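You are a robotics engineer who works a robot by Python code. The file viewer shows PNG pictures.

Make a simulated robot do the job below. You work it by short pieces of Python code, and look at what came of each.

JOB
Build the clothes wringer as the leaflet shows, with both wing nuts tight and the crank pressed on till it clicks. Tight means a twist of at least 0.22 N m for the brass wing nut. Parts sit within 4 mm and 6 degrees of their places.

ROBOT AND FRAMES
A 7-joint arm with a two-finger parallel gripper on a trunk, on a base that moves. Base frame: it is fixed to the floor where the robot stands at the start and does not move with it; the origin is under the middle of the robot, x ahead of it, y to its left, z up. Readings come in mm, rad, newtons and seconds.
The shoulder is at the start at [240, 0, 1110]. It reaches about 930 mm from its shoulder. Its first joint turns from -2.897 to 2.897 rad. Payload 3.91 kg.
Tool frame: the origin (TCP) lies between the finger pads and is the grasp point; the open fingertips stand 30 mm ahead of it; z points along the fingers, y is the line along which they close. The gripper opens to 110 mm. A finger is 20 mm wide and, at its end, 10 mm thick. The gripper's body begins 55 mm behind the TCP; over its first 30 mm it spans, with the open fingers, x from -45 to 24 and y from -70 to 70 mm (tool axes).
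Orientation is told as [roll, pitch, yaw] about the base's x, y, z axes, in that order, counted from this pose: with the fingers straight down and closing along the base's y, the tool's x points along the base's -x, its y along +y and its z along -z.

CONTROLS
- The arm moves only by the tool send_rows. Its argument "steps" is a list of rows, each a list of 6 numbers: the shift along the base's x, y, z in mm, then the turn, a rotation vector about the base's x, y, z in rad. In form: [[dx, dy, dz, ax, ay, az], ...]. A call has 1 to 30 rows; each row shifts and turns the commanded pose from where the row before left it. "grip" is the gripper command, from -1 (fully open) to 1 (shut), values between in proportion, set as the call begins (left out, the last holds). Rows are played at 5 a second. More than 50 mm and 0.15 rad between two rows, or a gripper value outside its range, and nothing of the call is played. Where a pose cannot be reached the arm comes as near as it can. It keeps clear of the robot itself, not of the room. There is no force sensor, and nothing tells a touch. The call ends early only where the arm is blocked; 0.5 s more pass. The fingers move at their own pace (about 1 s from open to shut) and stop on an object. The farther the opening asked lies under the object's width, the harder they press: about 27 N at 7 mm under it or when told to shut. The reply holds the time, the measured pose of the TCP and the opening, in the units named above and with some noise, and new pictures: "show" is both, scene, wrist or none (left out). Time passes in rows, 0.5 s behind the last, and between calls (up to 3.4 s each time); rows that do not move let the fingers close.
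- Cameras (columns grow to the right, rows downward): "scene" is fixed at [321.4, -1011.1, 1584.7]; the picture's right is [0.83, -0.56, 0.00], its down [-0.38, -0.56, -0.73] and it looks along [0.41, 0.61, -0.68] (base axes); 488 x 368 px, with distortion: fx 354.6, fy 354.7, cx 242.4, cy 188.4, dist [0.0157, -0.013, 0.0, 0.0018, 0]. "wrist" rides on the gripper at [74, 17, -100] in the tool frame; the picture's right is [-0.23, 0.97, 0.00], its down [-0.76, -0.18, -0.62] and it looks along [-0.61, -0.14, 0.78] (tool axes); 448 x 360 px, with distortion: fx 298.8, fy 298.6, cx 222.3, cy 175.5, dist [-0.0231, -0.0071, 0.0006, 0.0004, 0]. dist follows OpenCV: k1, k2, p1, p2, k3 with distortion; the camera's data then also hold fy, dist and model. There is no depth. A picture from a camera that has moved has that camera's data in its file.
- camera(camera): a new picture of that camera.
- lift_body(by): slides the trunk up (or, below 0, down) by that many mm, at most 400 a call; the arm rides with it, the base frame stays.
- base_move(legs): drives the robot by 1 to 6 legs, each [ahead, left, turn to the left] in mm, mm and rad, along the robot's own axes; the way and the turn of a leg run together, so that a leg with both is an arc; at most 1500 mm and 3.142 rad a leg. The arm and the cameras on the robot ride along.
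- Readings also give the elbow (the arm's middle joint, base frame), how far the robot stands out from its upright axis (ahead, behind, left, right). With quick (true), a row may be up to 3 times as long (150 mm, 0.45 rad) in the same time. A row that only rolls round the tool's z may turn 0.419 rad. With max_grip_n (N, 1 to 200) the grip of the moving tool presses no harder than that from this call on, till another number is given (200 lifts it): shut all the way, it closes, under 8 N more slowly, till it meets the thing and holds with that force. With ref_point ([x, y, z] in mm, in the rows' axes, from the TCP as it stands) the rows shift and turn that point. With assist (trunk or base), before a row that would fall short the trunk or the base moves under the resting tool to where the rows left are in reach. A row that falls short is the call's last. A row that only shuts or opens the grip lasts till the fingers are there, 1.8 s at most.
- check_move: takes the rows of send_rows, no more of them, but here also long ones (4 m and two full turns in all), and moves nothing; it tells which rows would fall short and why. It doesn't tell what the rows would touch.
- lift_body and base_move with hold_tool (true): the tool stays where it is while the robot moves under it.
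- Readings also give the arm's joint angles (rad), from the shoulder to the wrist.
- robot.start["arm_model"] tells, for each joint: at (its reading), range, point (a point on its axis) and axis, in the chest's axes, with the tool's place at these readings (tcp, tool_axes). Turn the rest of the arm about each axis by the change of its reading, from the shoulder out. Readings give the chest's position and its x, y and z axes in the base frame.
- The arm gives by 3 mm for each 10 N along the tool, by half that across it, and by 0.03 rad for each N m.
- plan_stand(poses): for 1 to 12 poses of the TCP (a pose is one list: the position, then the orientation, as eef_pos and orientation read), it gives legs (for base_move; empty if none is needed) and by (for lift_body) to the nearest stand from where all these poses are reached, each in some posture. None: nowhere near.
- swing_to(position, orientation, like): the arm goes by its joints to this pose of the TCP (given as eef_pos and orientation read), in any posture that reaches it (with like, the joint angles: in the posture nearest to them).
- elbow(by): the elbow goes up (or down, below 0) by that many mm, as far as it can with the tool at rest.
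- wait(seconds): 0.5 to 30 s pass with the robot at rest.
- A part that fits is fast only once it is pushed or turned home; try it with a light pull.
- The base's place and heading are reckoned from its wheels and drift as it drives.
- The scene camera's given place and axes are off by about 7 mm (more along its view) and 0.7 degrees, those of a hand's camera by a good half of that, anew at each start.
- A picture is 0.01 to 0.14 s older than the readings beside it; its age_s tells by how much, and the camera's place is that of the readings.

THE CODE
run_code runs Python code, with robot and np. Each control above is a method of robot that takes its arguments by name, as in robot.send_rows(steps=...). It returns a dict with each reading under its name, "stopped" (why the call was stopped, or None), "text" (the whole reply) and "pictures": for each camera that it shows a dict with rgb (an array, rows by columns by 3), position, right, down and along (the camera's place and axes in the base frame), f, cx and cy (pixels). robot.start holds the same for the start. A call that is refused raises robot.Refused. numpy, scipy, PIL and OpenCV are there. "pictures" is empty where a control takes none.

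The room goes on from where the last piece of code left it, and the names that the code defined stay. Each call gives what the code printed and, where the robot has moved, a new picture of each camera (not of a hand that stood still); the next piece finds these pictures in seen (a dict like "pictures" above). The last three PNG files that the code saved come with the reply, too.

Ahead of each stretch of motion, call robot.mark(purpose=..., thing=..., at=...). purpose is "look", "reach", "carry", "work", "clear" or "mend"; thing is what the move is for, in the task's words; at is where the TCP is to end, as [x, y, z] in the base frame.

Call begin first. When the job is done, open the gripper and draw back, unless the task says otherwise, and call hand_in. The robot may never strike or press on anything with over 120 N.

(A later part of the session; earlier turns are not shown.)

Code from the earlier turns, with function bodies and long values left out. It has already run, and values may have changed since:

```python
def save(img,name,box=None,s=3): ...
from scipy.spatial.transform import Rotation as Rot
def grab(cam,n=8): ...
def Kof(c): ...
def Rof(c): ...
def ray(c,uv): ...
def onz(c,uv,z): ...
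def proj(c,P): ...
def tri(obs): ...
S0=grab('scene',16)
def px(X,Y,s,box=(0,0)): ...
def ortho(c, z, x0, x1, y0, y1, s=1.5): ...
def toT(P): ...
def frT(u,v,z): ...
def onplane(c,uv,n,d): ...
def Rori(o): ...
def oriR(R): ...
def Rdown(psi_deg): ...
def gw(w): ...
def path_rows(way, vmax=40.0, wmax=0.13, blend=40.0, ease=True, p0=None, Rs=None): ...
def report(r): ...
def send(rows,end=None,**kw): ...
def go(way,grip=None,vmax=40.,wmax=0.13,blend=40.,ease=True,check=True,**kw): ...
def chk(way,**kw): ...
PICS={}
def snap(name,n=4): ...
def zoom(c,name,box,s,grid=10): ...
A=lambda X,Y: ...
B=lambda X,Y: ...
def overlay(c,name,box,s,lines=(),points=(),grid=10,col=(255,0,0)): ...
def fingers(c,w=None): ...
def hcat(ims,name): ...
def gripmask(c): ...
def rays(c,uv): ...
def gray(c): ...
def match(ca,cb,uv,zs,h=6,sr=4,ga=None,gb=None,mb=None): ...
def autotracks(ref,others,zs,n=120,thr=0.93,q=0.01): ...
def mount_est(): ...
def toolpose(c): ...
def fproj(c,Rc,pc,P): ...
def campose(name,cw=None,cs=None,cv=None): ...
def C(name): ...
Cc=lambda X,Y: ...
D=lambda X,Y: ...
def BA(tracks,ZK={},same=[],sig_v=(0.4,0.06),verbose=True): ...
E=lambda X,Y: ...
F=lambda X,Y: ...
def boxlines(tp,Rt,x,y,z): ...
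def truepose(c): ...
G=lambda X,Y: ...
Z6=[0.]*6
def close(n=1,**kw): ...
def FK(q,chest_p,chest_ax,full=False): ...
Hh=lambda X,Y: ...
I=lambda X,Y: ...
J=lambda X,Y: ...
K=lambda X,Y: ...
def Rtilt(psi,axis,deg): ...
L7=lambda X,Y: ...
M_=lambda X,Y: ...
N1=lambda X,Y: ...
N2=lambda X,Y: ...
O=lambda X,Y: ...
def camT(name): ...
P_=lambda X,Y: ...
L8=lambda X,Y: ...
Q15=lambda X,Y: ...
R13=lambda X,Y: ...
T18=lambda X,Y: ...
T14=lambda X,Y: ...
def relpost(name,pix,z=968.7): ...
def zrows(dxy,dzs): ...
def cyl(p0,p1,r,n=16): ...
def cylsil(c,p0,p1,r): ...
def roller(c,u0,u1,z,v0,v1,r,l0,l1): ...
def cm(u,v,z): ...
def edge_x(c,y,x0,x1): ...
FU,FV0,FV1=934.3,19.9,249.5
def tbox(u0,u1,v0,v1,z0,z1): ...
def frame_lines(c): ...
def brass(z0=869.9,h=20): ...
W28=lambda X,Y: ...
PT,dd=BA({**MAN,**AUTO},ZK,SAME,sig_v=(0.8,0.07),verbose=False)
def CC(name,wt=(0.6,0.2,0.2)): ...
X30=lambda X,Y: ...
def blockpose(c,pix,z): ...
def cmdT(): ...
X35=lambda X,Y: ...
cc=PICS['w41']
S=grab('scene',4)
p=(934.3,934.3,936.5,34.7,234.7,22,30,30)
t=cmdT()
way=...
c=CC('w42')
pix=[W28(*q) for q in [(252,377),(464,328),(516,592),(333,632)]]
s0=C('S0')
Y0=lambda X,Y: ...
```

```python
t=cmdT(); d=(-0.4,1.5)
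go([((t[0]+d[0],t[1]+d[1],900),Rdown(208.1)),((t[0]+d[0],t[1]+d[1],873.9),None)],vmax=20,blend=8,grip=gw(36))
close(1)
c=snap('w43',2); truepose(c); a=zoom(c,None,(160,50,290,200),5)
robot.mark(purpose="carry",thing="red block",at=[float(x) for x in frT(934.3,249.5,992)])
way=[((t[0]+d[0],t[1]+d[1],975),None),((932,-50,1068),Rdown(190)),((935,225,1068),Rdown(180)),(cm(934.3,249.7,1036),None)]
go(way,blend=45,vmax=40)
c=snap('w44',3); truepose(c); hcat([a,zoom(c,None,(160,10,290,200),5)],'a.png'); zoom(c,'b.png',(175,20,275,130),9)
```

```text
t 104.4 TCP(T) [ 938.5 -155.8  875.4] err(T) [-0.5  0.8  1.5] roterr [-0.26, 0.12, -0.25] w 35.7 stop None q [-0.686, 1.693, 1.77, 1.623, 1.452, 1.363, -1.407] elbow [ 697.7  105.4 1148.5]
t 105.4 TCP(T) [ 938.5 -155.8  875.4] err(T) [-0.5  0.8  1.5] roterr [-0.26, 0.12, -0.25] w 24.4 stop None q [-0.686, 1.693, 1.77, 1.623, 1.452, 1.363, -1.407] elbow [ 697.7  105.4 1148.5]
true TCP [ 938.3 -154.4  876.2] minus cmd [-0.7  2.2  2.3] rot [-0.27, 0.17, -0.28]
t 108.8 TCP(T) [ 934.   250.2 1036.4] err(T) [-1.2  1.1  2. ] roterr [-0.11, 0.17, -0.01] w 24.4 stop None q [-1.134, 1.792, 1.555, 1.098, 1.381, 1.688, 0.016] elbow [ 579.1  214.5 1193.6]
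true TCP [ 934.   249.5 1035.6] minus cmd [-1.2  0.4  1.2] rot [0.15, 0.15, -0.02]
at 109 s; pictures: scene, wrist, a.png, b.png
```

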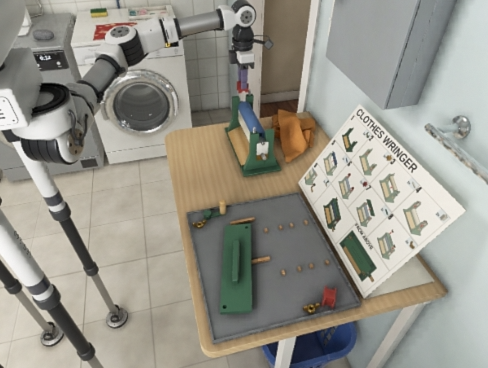

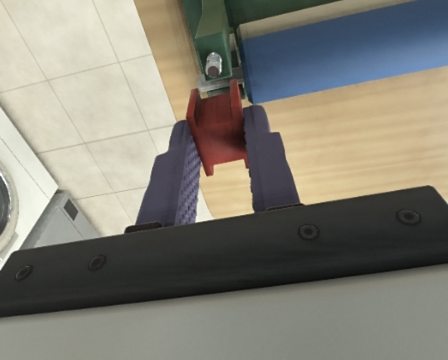

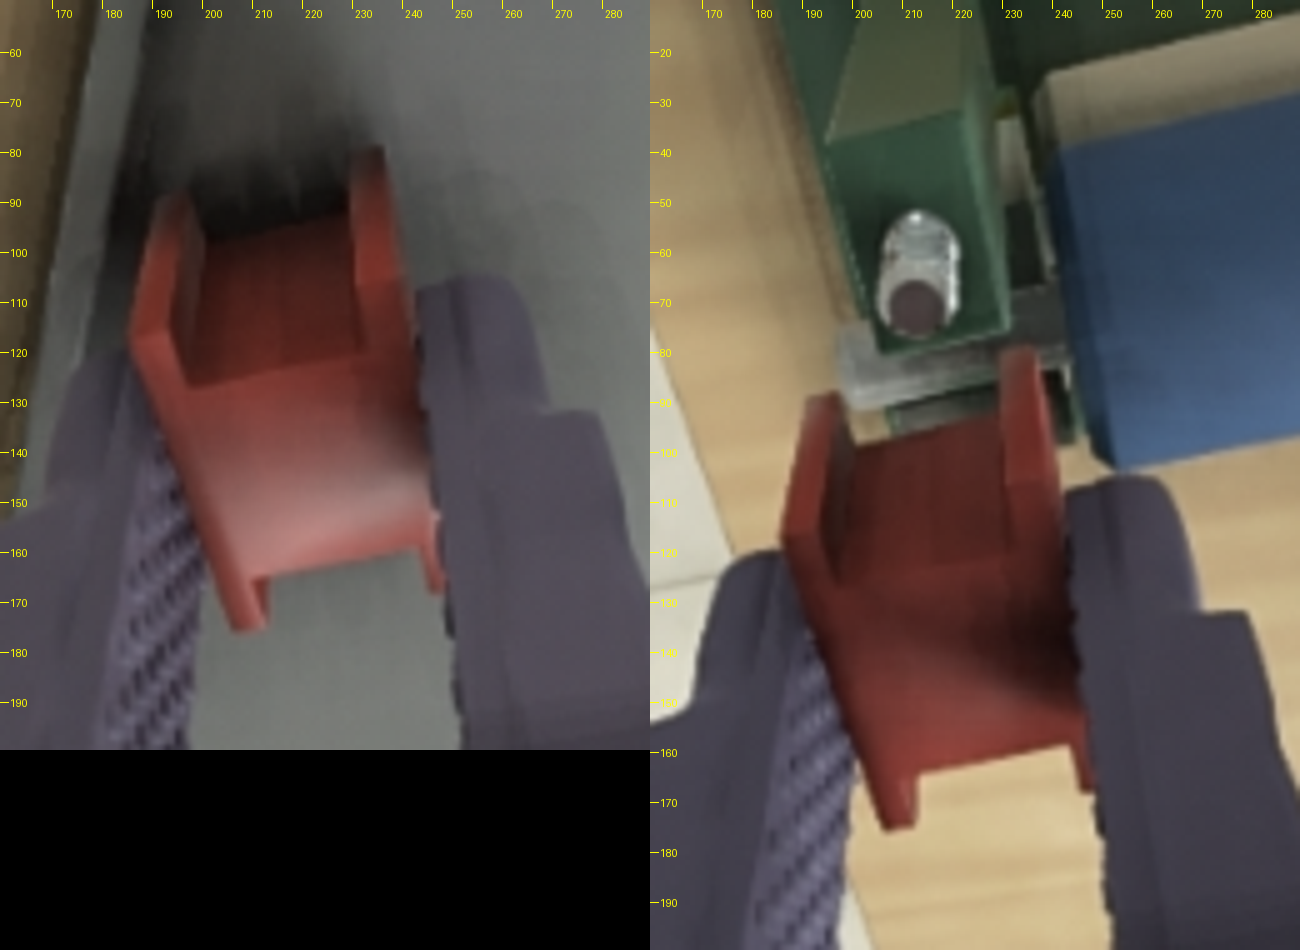

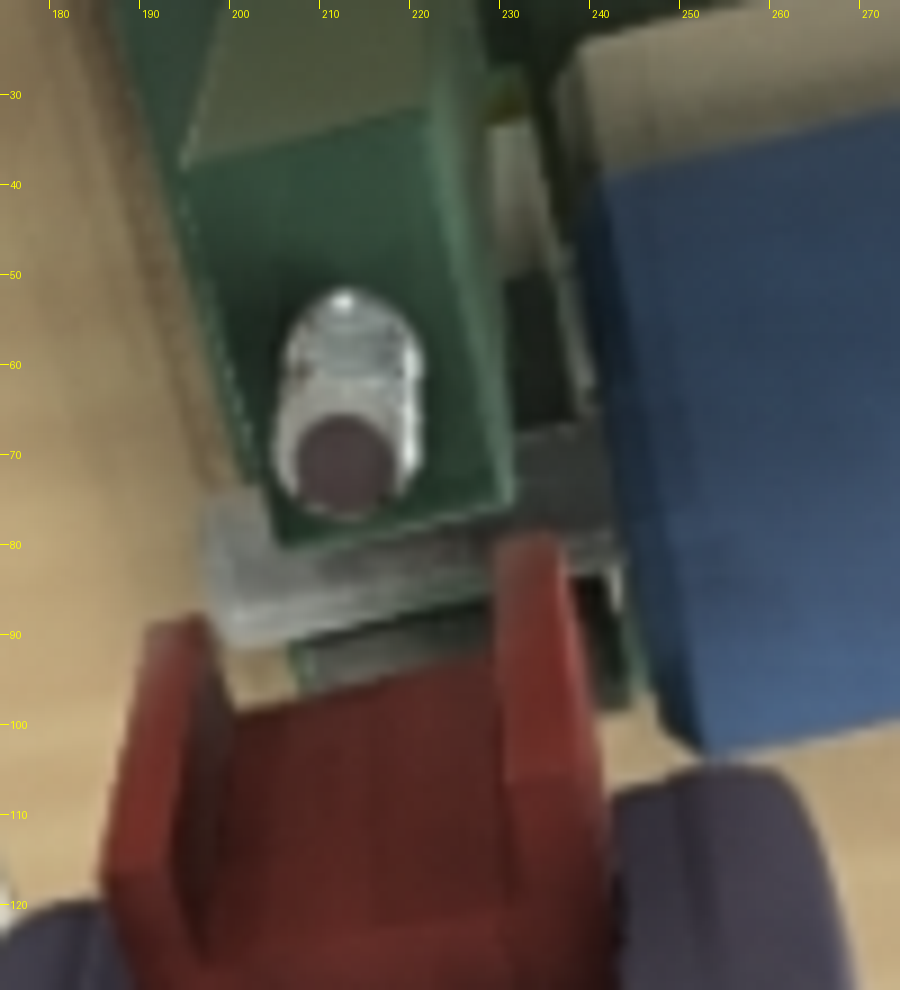

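```python
c=CC('w44'); t=toT(c['tcp']); print(t)
Qp=np.array([toT(onz(c,X35(*q),968.7))[:2] for q in [(178,168),(427,106),(514,503),(280,552)]]);print('post',Qp,Qp.mean(0))
print('bottom',[toT(onz(c,X35(*q),t[2]-47))[:2] for q in [(237,712),(490,655),(207,615),(495,542),(147,628),(558,532)]])
print('top',[toT(onz(c,X30(*q),t[2]-15.2))[:2] for q in [(782,538),(820,532),(838,588),(1014,555),(918,775),(1069,744),(884,831),(915,827)]])
```

```text
[ 934.2  249.8 1036. ]
post [[972.2 256. ]
 [972.2 240.5]
 [947.3 240.4]
 [947.5 256.1]] [959.8 248.3]
bottom [array([945.9, 258.3]), array([946. , 242.6]), array([952.2, 258.4]), array([952.7, 240.8]), array([952.2, 262.1]), array([952.5, 237.1])]
top [array([952.3, 261.6]), array([952.1, 258.1]), array([946.2, 258.1]), array([946. , 241.5]), array([923.6, 256.1]), array([924. , 240.5]), array([917.3, 261.3]), array([917.1, 258. ])]
at 109 s; pictures: none, as the robot has not moved
```

```python
send(zrows((-0.1,-1.15),[-7,-7,-5,-5,-6]))
c=snap('w45',2); truepose(c); zoom(c,'a.png',(160,20,280,190),6)
```

```text
t 110.3 TCP(T) [ 933.9  249.7 1006. ] err(T) [-1.2  1.7  1.6] roterr [0.0, 0.29, -0.01] w 24.4 stop None q [-1.147, 1.756, 1.578, 1.134, 1.401, 1.646, -0.002] elbow [ 575.5  214.2 1177.7]
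true TCP [ 934.6  249.  1005.3] minus cmd [-0.5  1.1  0.9] rot [0.06, 0.16, 0.02]
at 110 s; pictures: scene, wrist, a.png
```

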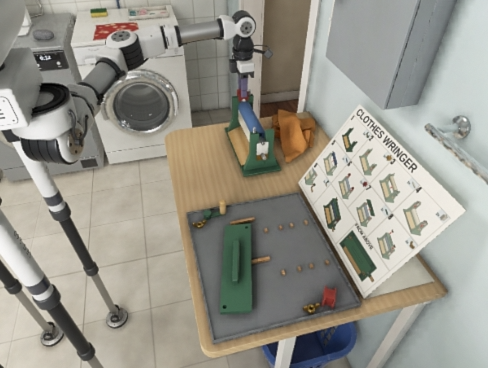

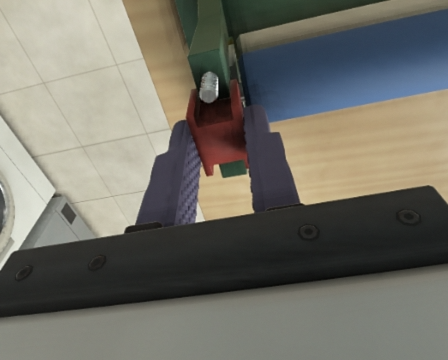

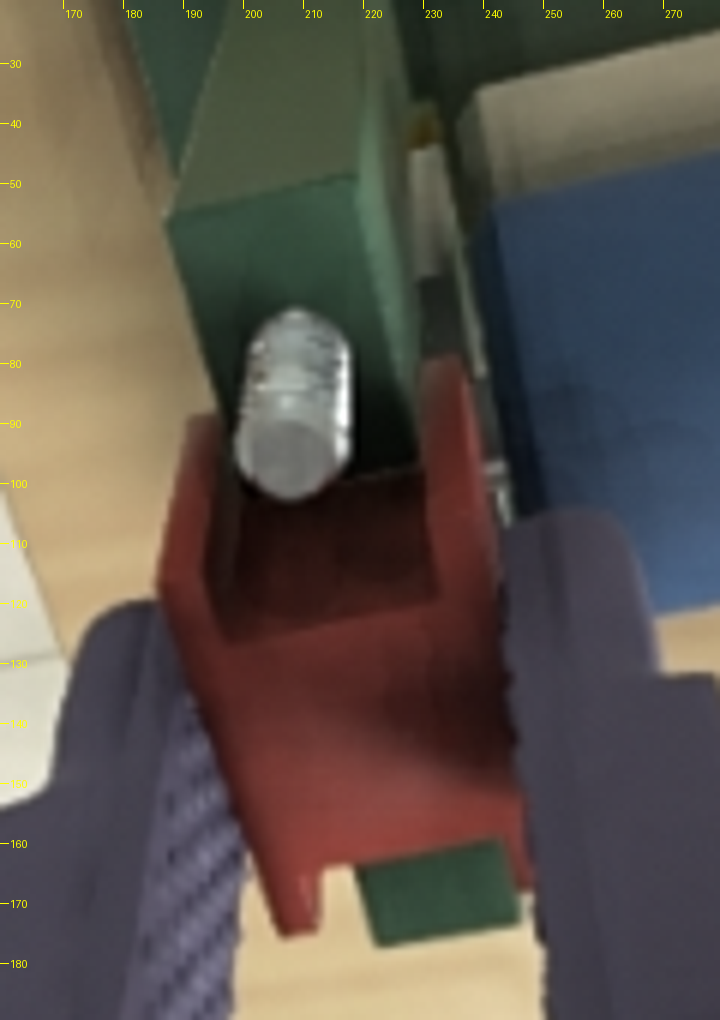

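```python
send(zrows((0,0),[-8,-5.7]))
robot.mark(purpose="clear",thing="red block",at=[float(x) for x in frT(934,249,1035)])
send([Z6],grip=gw(36))
send(zrows((0,0),[14,20,10]))
c=snap('w46',3); truepose(c); c=CC('w46')
hcat([zoom(c,None,(175,20,275,130),7),overlay(c,None,(175,20,275,130),7,tbox(FU-18,FU+18,FV1-12.6,FV1+12.6,937.5,969.3),col=(0,255,255))],'a.png')
S=grab('scene',6);S.pop('all');PICS['s46']=S; zoom(S,'b.png',(218,75,290,180),10)
```

```text
t 111.0 TCP(T) [934.1 248.9 993.7] err(T) [-1.   0.9  3. ] roterr [0.0, 0.17, -0.01] w 24.4 stop None q [-1.15, 1.735, 1.569, 1.145, 1.424, 1.641, -0.009] elbow [ 574.9  214.8 1169.5]
t 111.8 TCP(T) [934.  248.6 993.7] err(T) [-1.1  0.7  3. ] roterr [0.0, 0.17, -0.01] w 35.8 stop None q [-1.15, 1.735, 1.571, 1.147, 1.424, 1.641, -0.009] elbow [ 574.9  214.8 1169.5]
t 113.0 TCP(T) [ 935.   247.9 1037.4] err(T) [-0.1 -0.   2.7] roterr [0.0, 0.17, -0.01] w 35.8 stop None q [-1.133, 1.791, 1.538, 1.1, 1.389, 1.702, 0.012] elbow [ 581.6  211.3 1189. ]
true TCP [ 935.1  248.8 1036.2] minus cmd [-0.   0.9  1.5] rot [0.05, 0.12, -0.01]
at 113 s; pictures: scene, wrist, a.png, b.png
```

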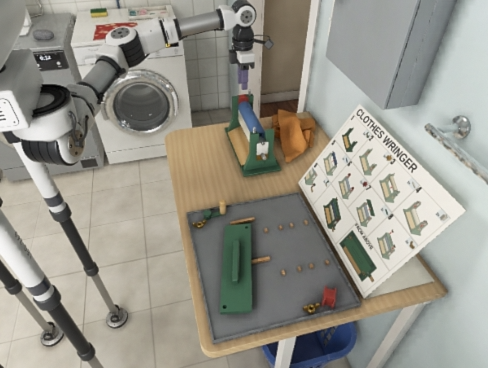

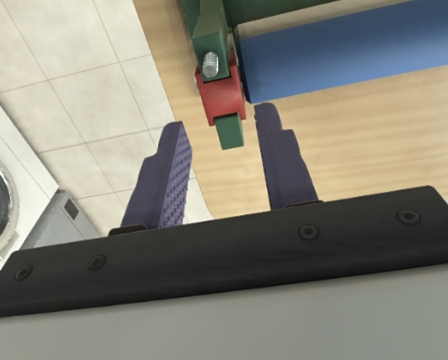

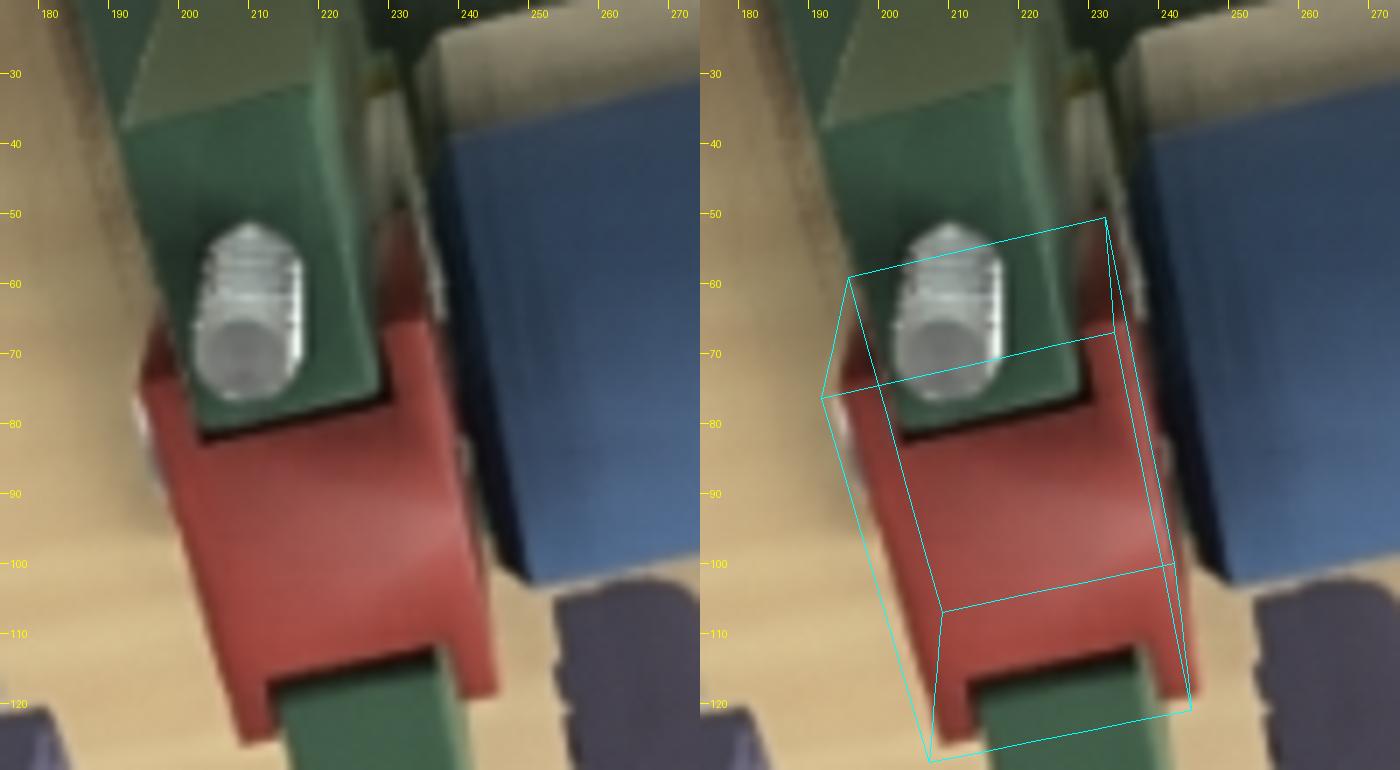

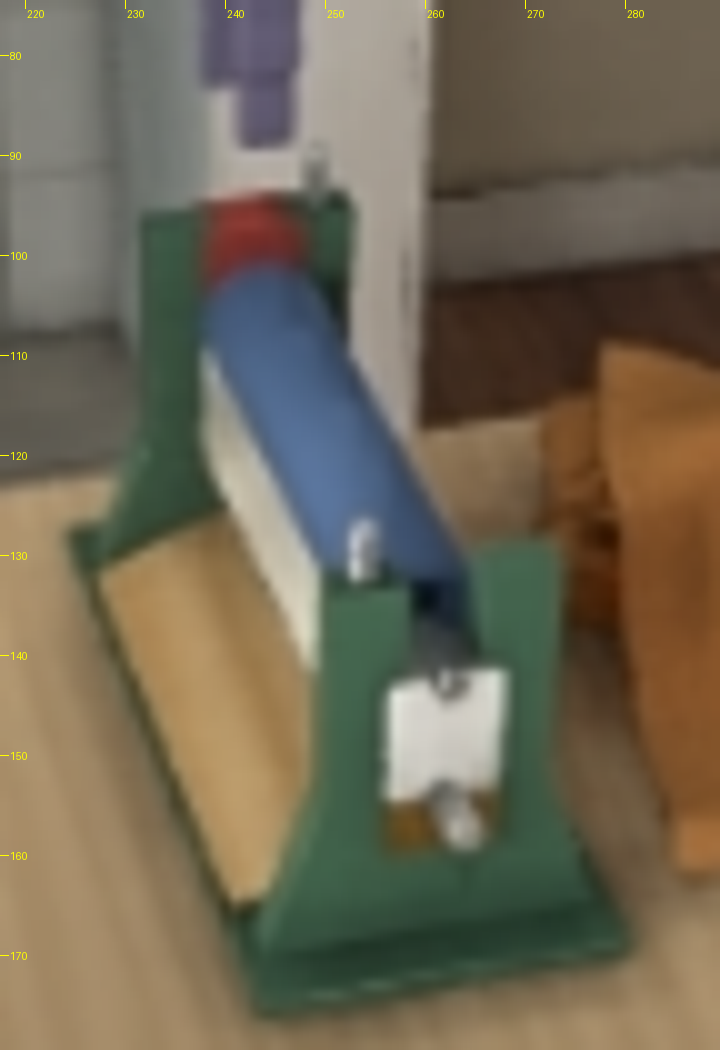

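```python
robot.mark(purpose="reach",thing="second red block",at=[float(x) for x in frT(942,-486,876)])
way=[(cm(925,0,1045),Rdown(198)),(cm(940,-470,985),Rdown(236)),(cm(942,-486.3,930),Rdown(238.5))]
chk(way,vmax=44)
go(way,blend=45,vmax=44,wmax=0.148)
c=snap('w47'); truepose(c); zoom(c,'a.png',(140,0,360,215),5)
```

```text
19 every row is in reach
t 117.2 TCP(T) [ 941.4 -485.2  929.4] err(T) [-1.5  1.7  1. ] roterr [0.06, -0.24, 0.17] w 35.8 stop None q [0.159, 1.726, 1.799, 0.944, 1.314, 1.478, -2.107] elbow [ 740.6 -186.  1157.3]
true TCP [ 942.3 -485.8  930.6] minus cmd [-0.6  1.1  2.2] rot [-0.05, -0.24, 0.19]
at 117 s; pictures: scene, wrist, a.png
```

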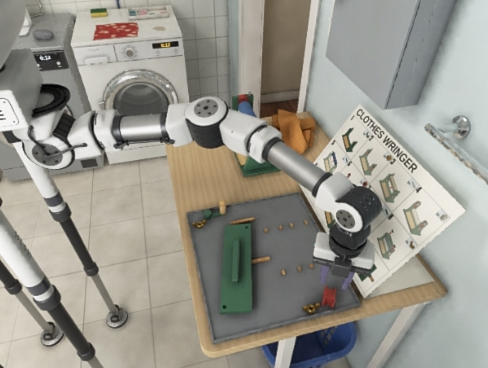

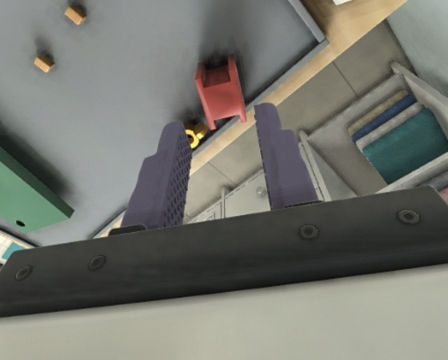

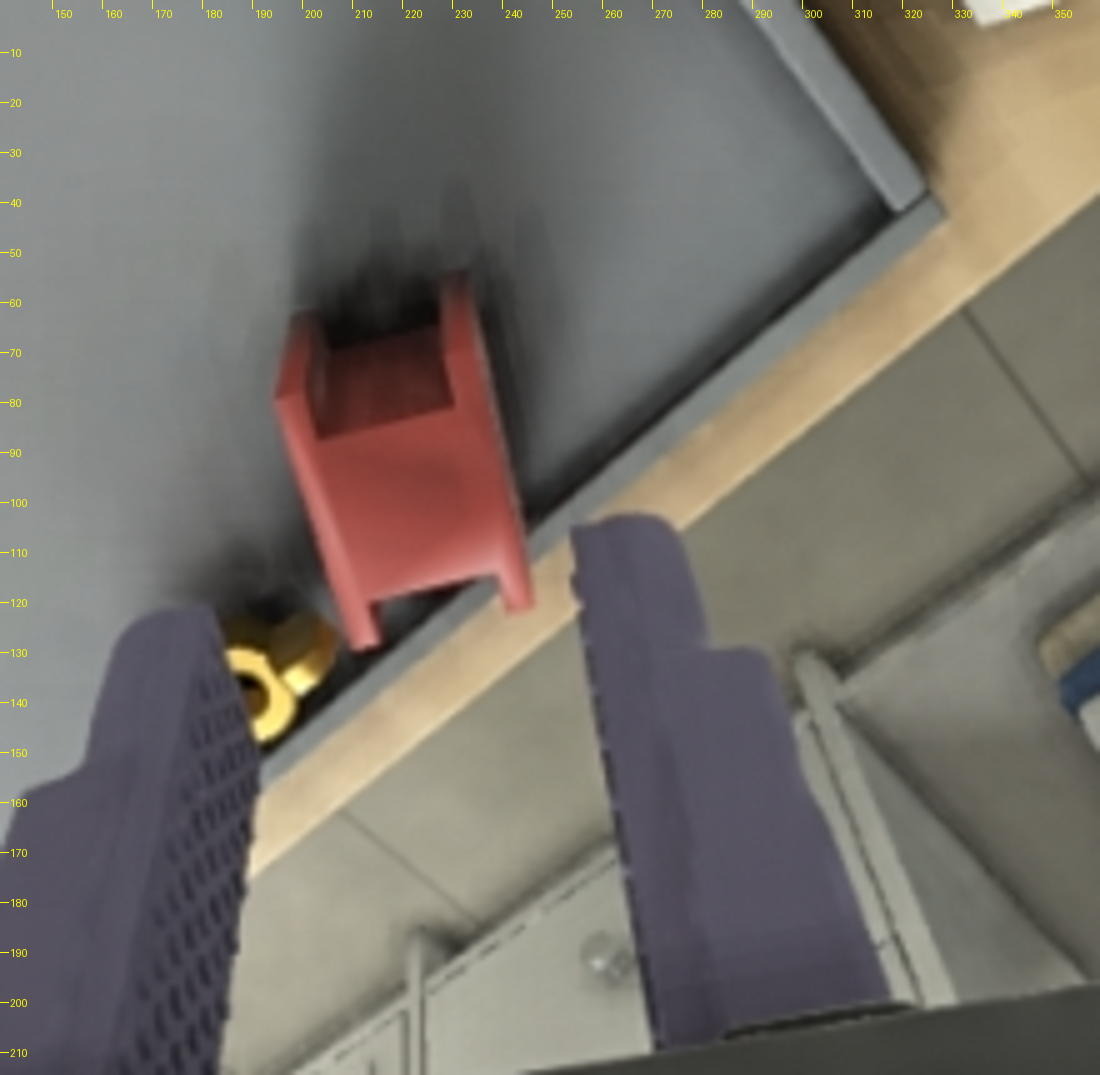

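```python
c=CC('w47'); d,yw=blockpose(c,[W28(*q) for q in [(275,401),(480,352),(536,607),(353,652)]],860.3)
t=cmdT()
go([((t[0]+d[0],t[1]+d[1],900),Rdown(yw)),((t[0]+d[0],t[1]+d[1],873.9),None)],vmax=20,blend=8)
close(1)
c=snap('w48',2); truepose(c); a=zoom(c,None,(160,50,290,200),5)
robot.mark(purpose="carry",thing="second red block",at=[float(x) for x in frT(934.3,19.9,992)])
way=[((t[0]+d[0],t[1]+d[1],960),None),((934,-60,1062),Rdown(186)),(cm(934.3,19.5,1060),Rdown(180)),(cm(934.3,19.5,1036),None)]
go(way,blend=45,vmax=40)
c=snap('w49',3); truepose(c); hcat([a,zoom(c,None,(160,10,290,200),5)],'a.png'); zoom(c,'b.png',(175,20,275,130),9)
```

```text
centre [ 940.7 -488.2] len 35.2 wid 25.2 yaw -120.4 -119.7 rel TCP [-1.2 -2.2] tcp [ 941.9 -486.   930. ]
t 118.5 TCP(T) [ 939.4 -489.4  874.4] err(T) [-2.3 -0.3  0.5] roterr [0.04, -0.16, -0.16] w 35.8 stop None q [0.168, 1.655, 1.836, 0.946, 1.349, 1.405, -2.133] elbow [ 742.7 -185.7 1130. ]
t 119.3 TCP(T) [ 939.2 -489.4  874.5] err(T) [-2.5 -0.3  0.6] roterr [-0.09, -0.15, 0.35] w 24.6 stop None q [0.168, 1.655, 1.836, 0.946, 1.349, 1.405, -2.142] elbow [ 743.3 -187.  1130. ]
true TCP [ 939.9 -487.4  875. ] minus cmd [-1.8  1.7  1.1] rot [0.05, -0.21, 0.29]
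t 123.2 TCP(T) [ 934.2   19.4 1036.2] err(T) [-1.   0.5  1.8] roterr [-0.23, -0.06, 0.16] w 24.5 stop None q [-1.011, 1.829, 1.499, 1.545, 1.311, 1.644, -0.562] elbow [ 612.7  181.3 1204.3]
true TCP [ 933.8   20.1 1036.3] minus cmd [-1.4  1.2  1.9] rot [-0.28, 0.04, 0.11]
at 123 s; pictures: scene, wrist, a.png, b.png
```

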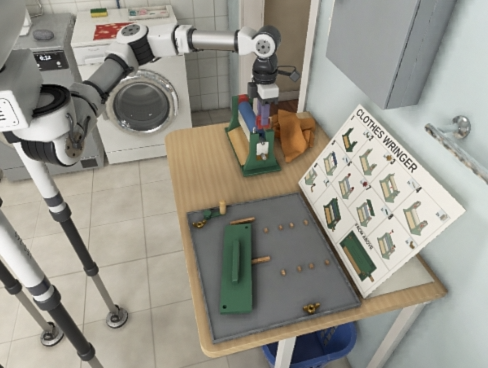

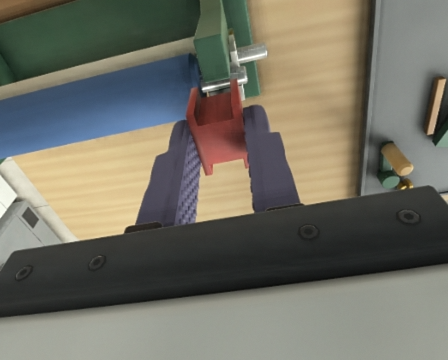

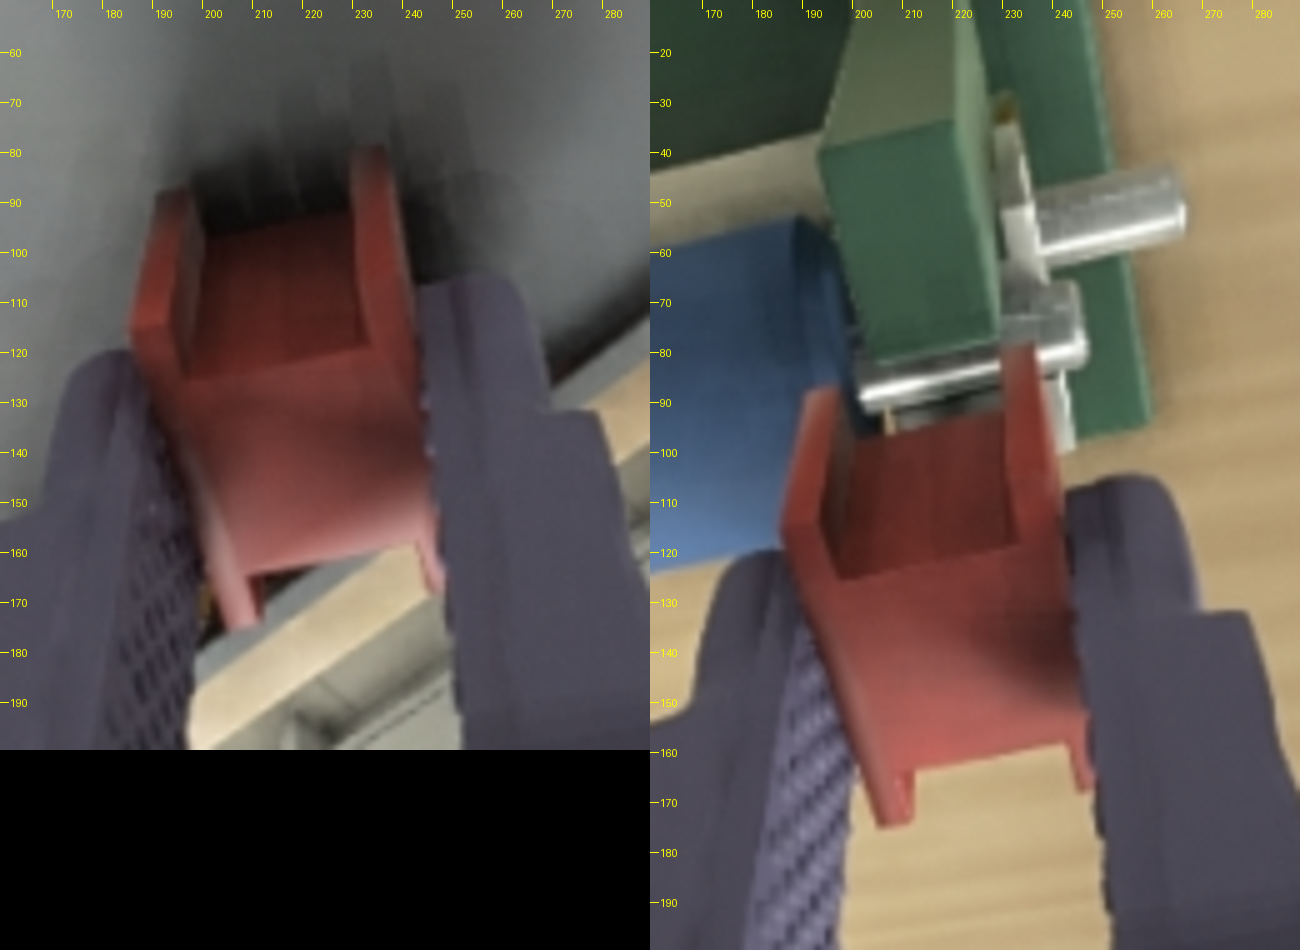

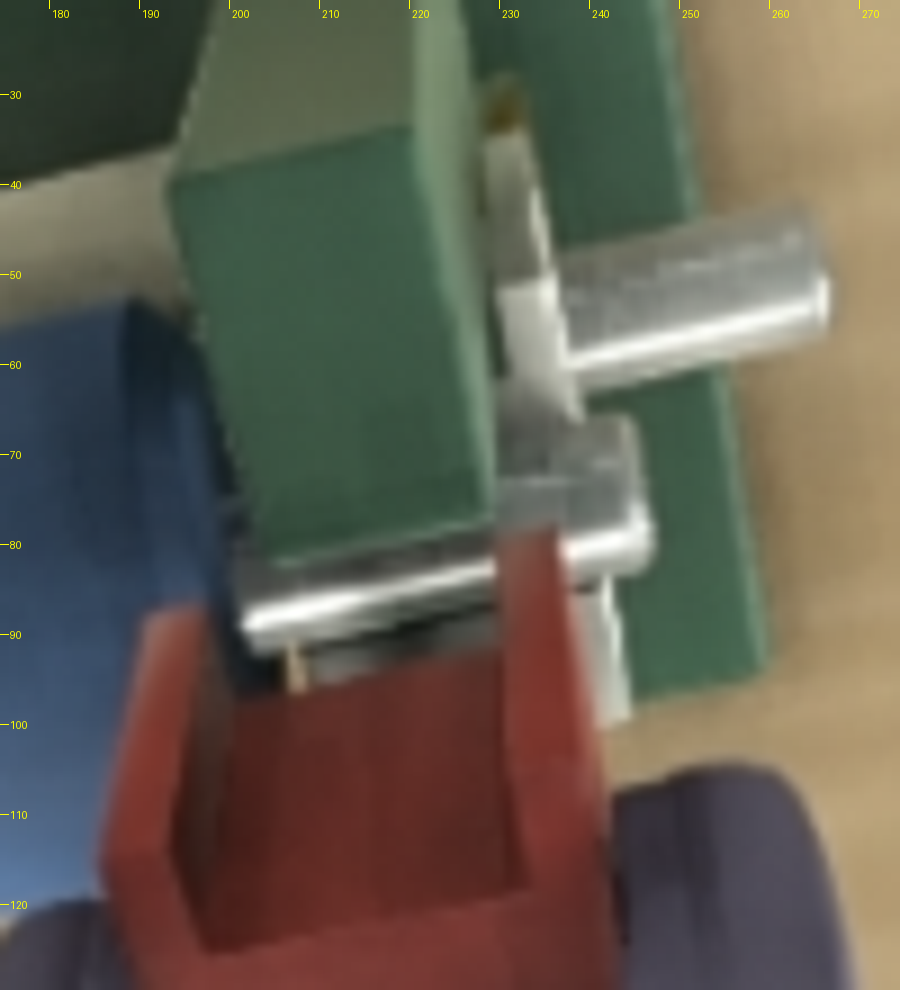

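```python
c=CC('w49'); t=toT(c['tcp']); print(t)
Qp=np.array([toT(onz(c,X35(*q),968.7))[:2] for q in [(165,183),(415,123),(497,520),(268,570)]]);print('post',Qp,Qp.mean(0))
Qb=np.array([toT(onz(c,X35(*q),t[2]-46.5))[:2] for q in [(237,702),(495,648),(203,602),(497,535),(147,615),(560,523)]]); print('bottom',Qb)
Qt=np.array([toT(onz(c,X30(*q),t[2]-14.7))[:2] for q in [(782,530),(820,524),(838,582),(1018,543),(915,772),(1067,742),(878,830),(912,825)]]); print('top',Qt)
du=(Qp[:,0].mean()-25.3)-np.mean([Qt[[0,1,6,7],0].mean(),Qt[2:6,0].mean()]); dv=Qp[:,1].mean()-Qb[2:6,1].mean(); print(du,dv)
assert abs(du)<2.5 and abs(dv)<2.5
send(zrows((du,dv),[-7,-7,-5,-5,-6]))
c=snap('w50',2); truepose(c); zoom(c,'a.png',(160,20,280,190),6)
```

```text
[ 934.2   19.6 1036.1]
post [[971.6  26.7]
 [971.6  11. ]
 [946.6  11.3]
 [946.6  26.8]] [959.1  18.9]
bottom [[946.8  27.7]
 [946.7  11.8]
 [953.3  28. ]
 [953.4  10.3]
 [953.3  31.4]
 [953.3   6.6]]
top [[953.3  31.1]
 [953.1  27.6]
 [947.1  27.6]
 [947.3  10.7]
 [924.5  25.9]
 [924.7  10.3]
 [918.   31.5]
 [917.9  27.9]]
-1.9386604461151364 -0.1264189996867202
t 124.7 TCP(T) [ 932.5   19.4 1006.3] err(T) [-0.8  0.6  1.9] roterr [-0.23, -0.17, 0.11] w 24.5 stop None q [-1.021, 1.794, 1.532, 1.58, 1.344, 1.6, -0.578] elbow [ 613.4  187.7 1192.1]
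true TCP [ 933.1   19.8 1005.8] minus cmd [-0.2  1.   1.4] rot [-0.35, -0.28, 0.13]
at 125 s; pictures: scene, wrist, a.png
```

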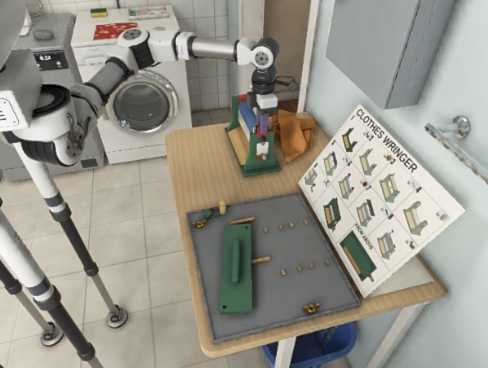

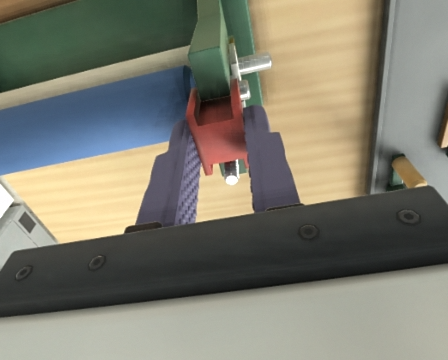

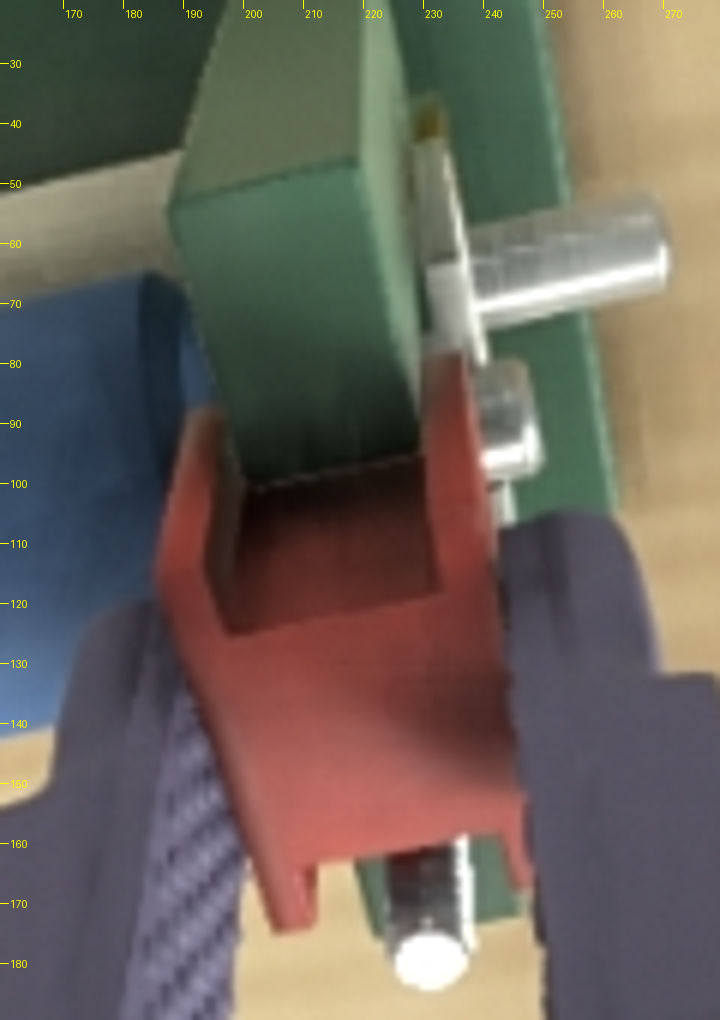

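```python
send(zrows((0,0),[-8,-5.7]))
robot.mark(purpose="clear",thing="second red block",at=[float(x) for x in frT(933,19,1035)])
send([Z6],grip=gw(36))
send(zrows((0,0),[14,20,10]))
c=snap('w51',3); truepose(c); c=CC('w51')
a=overlay(c,None,(175,20,275,140),7,tbox(FU-18,FU+18,FV0-12.6,FV0+12.6,937.5,969.3),col=(0,255,255))
S=grab('scene',6);S.pop('all');PICS['s51']=S; hcat([a,zoom(S,None,(218,85,290,180),9)],'a.png')
def barmodel(ctr,ex,ey,ez,L=255,Wd=72,T=10,rl=100,rw=12,rh=22,hx=114.8,hy=25,hr=5):
    f=lambda x,y,z:ctr+x*ex+y*ey+z*ez; out=[]
    for (a,b_,z0,z1) in ((L/2,Wd/2,-T,0),(rl/2,rw/2,0,rh)):
        for z in (z0,z1): out.append([f(*p,z) for p in [(-a,-b_),(a,-b_),(a,b_),(-a,b_),(-a,-b_)]])
        for x in (-a,a):
            for y in (-b_,b_): out.append([f(x,y,z0),f(x,y,z1)])
    t=np.linspace(0,2*np.pi,17)
    for s in (-1,1): out.append([f(s*hx+hr*np.cos(k),-s*hy+hr*np.sin(k),0) for k in t])
    return out
ex=PT['barc3']-PT['barc2'];ex/=np.linalg.norm(ex); ey=PT['barc1']-PT['barc2'];ey-=ex*(ey@ex);ey/=np.linalg.norm(ey); ez=np.cross(ex,ey); ctr=(PT['hole1']+PT['hole2'])/2
print(toT(ctr),toT(ex)*100,toT(ey)*100,toT(ez)*100,[(PT[k]-ctr)@np.array([ex,ey,ez]).T for k in ['hole1','hole2','barc1','barc2','barc3']])
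Lb=barmodel(ctr,ex,ey,ez)
hcat([overlay(C('w2'),None,(300,80,448,170),5,Lb),overlay(C('w7'),None,(340,70,448,170),6,Lb)],'b.png')
hcat([overlay(C('w15'),None,(0,130,130,225),5,Lb),overlay(C('w22'),None,(360,0,448,160),5,Lb),overlay(C('w28'),None,(380,90,448,180),5,Lb)],'c.png')
```

```text
t 125.5 TCP(T) [932.6  19.  991.5] err(T) [-0.7  0.3  0.8] roterr [-0.34, 0.06, 0.11] w 24.5 stop None q [-1.021, 1.777, 1.552, 1.588, 1.361, 1.583, -0.581] elbow [ 611.4  188.3 1184.7]
t 126.3 TCP(T) [932.6  19.  991.4] err(T) [-0.7  0.3  0.7] roterr [-0.34, 0.06, 0.11] w 35.6 stop None q [-1.021, 1.777, 1.552, 1.587, 1.36, 1.583, -0.581] elbow [ 611.4  188.3 1184.7]
t 127.3 TCP(T) [ 931.8   19.9 1036.3] err(T) [-1.4  1.2  1.6] roterr [-0.34, 0.06, 0.11] w 35.6 stop None q [-1.018, 1.834, 1.499, 1.552, 1.306, 1.642, -0.565] elbow [ 609.7  184.1 1206.3]
true TCP [ 931.9   19.4 1036.8] minus cmd [-1.4  0.6  2.1] rot [-0.34, -0.12, 0.14]
[ 759.4 -342.9  843.3] [27.1 96.3  0.1] [-95.2  26.8 -15. ] [-14.5   4.   98.9] [array([-114.6,   25. ,    0.1]), array([114.6, -25. ,  -0.1]), array([-127.8,   36. ,   -0.2]), array([-127.3,  -36. ,   -0.2]), array([127.6, -36. ,  -0.2])]
at 127 s; pictures: scene, wrist, a.png, b.png, c.png
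```

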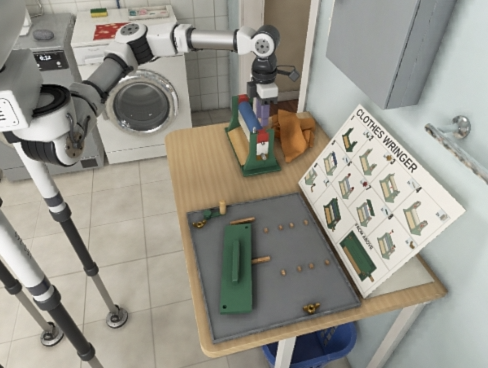

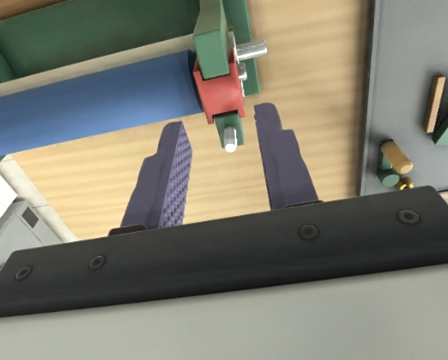

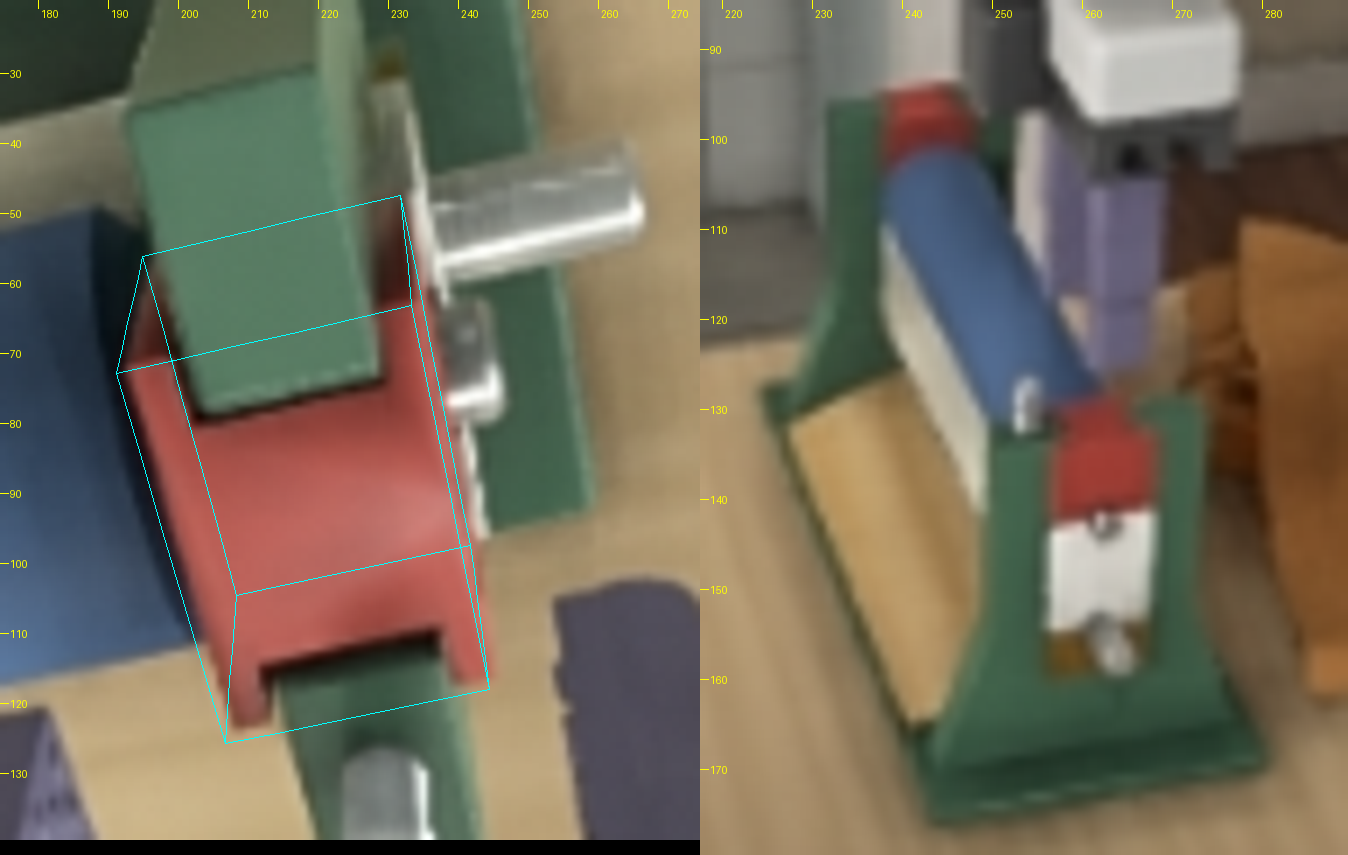

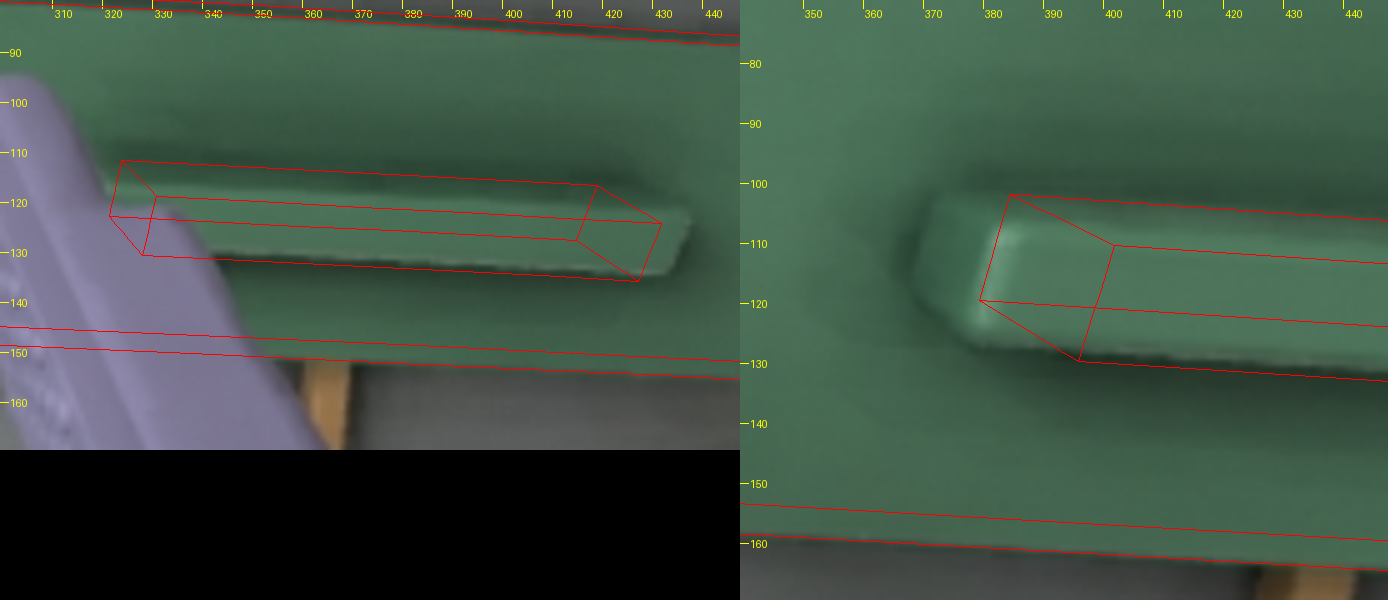

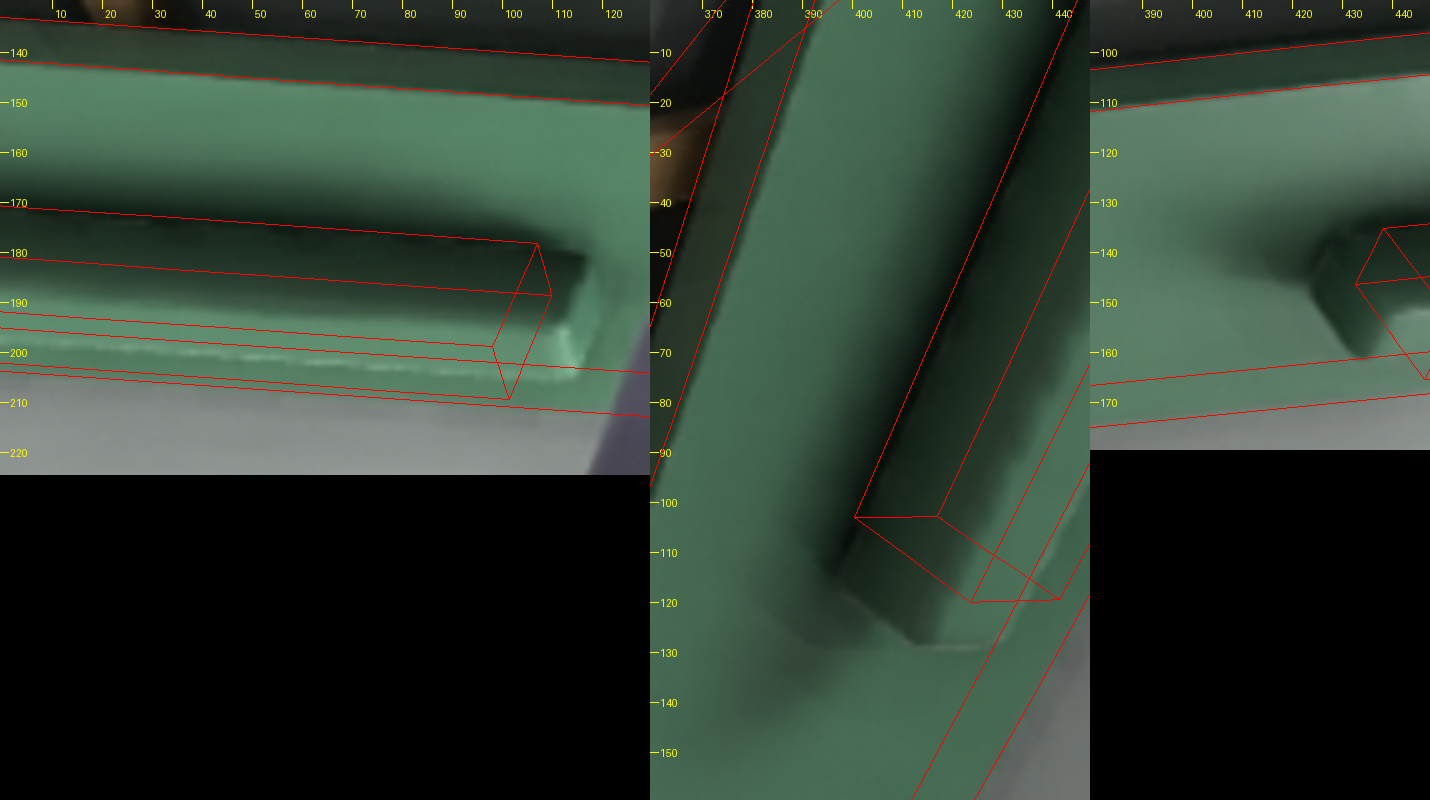

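```python
Rbar=np.array([-ex,ey,-ez]).T; print(np.linalg.det(Rbar))
G0=ctr+31*ez-3*ex
robot.mark(purpose="reach",thing="top bar",at=[float(x) for x in G0])
way=[(cm(880,-90,1045),Rdown(145)),(cm(*toT(G0+110*ez)),Rot.from_rotvec([0,0,0.12]).as_matrix()@Rbar),(cm(*toT(G0+55*ez)),Rbar)]
chk(way,wmax=0.148)
go(way,blend=45,vmax=42,wmax=0.148,grip=gw(30))
c=snap('w52'); truepose(c); c=CC('w52'); Lb=barmodel(ctr,ex,ey,ez,rl=120,rh=18); overlay(c,'a.png',(110,0,350,220),5,Lb)
```

```text
1.0000000000000002
15 every row is in reach
t 130.7 TCP(T) [ 747.6 -342.   927.8] err(T) [0.5 1.  1.1] roterr [0.27, 0.04, -0.04] w 29.9 stop None q [-0.44, 1.728, 1.588, 2.155, 1.599, 1.456, 0.113] elbow [ 730.9   24.8 1164.4]
true TCP [ 745.9 -341.3  930. ] minus cmd [-1.2  1.7  3.3] rot [0.27, 0.19, -0.01]
at 131 s; pictures: scene, wrist, a.png
```

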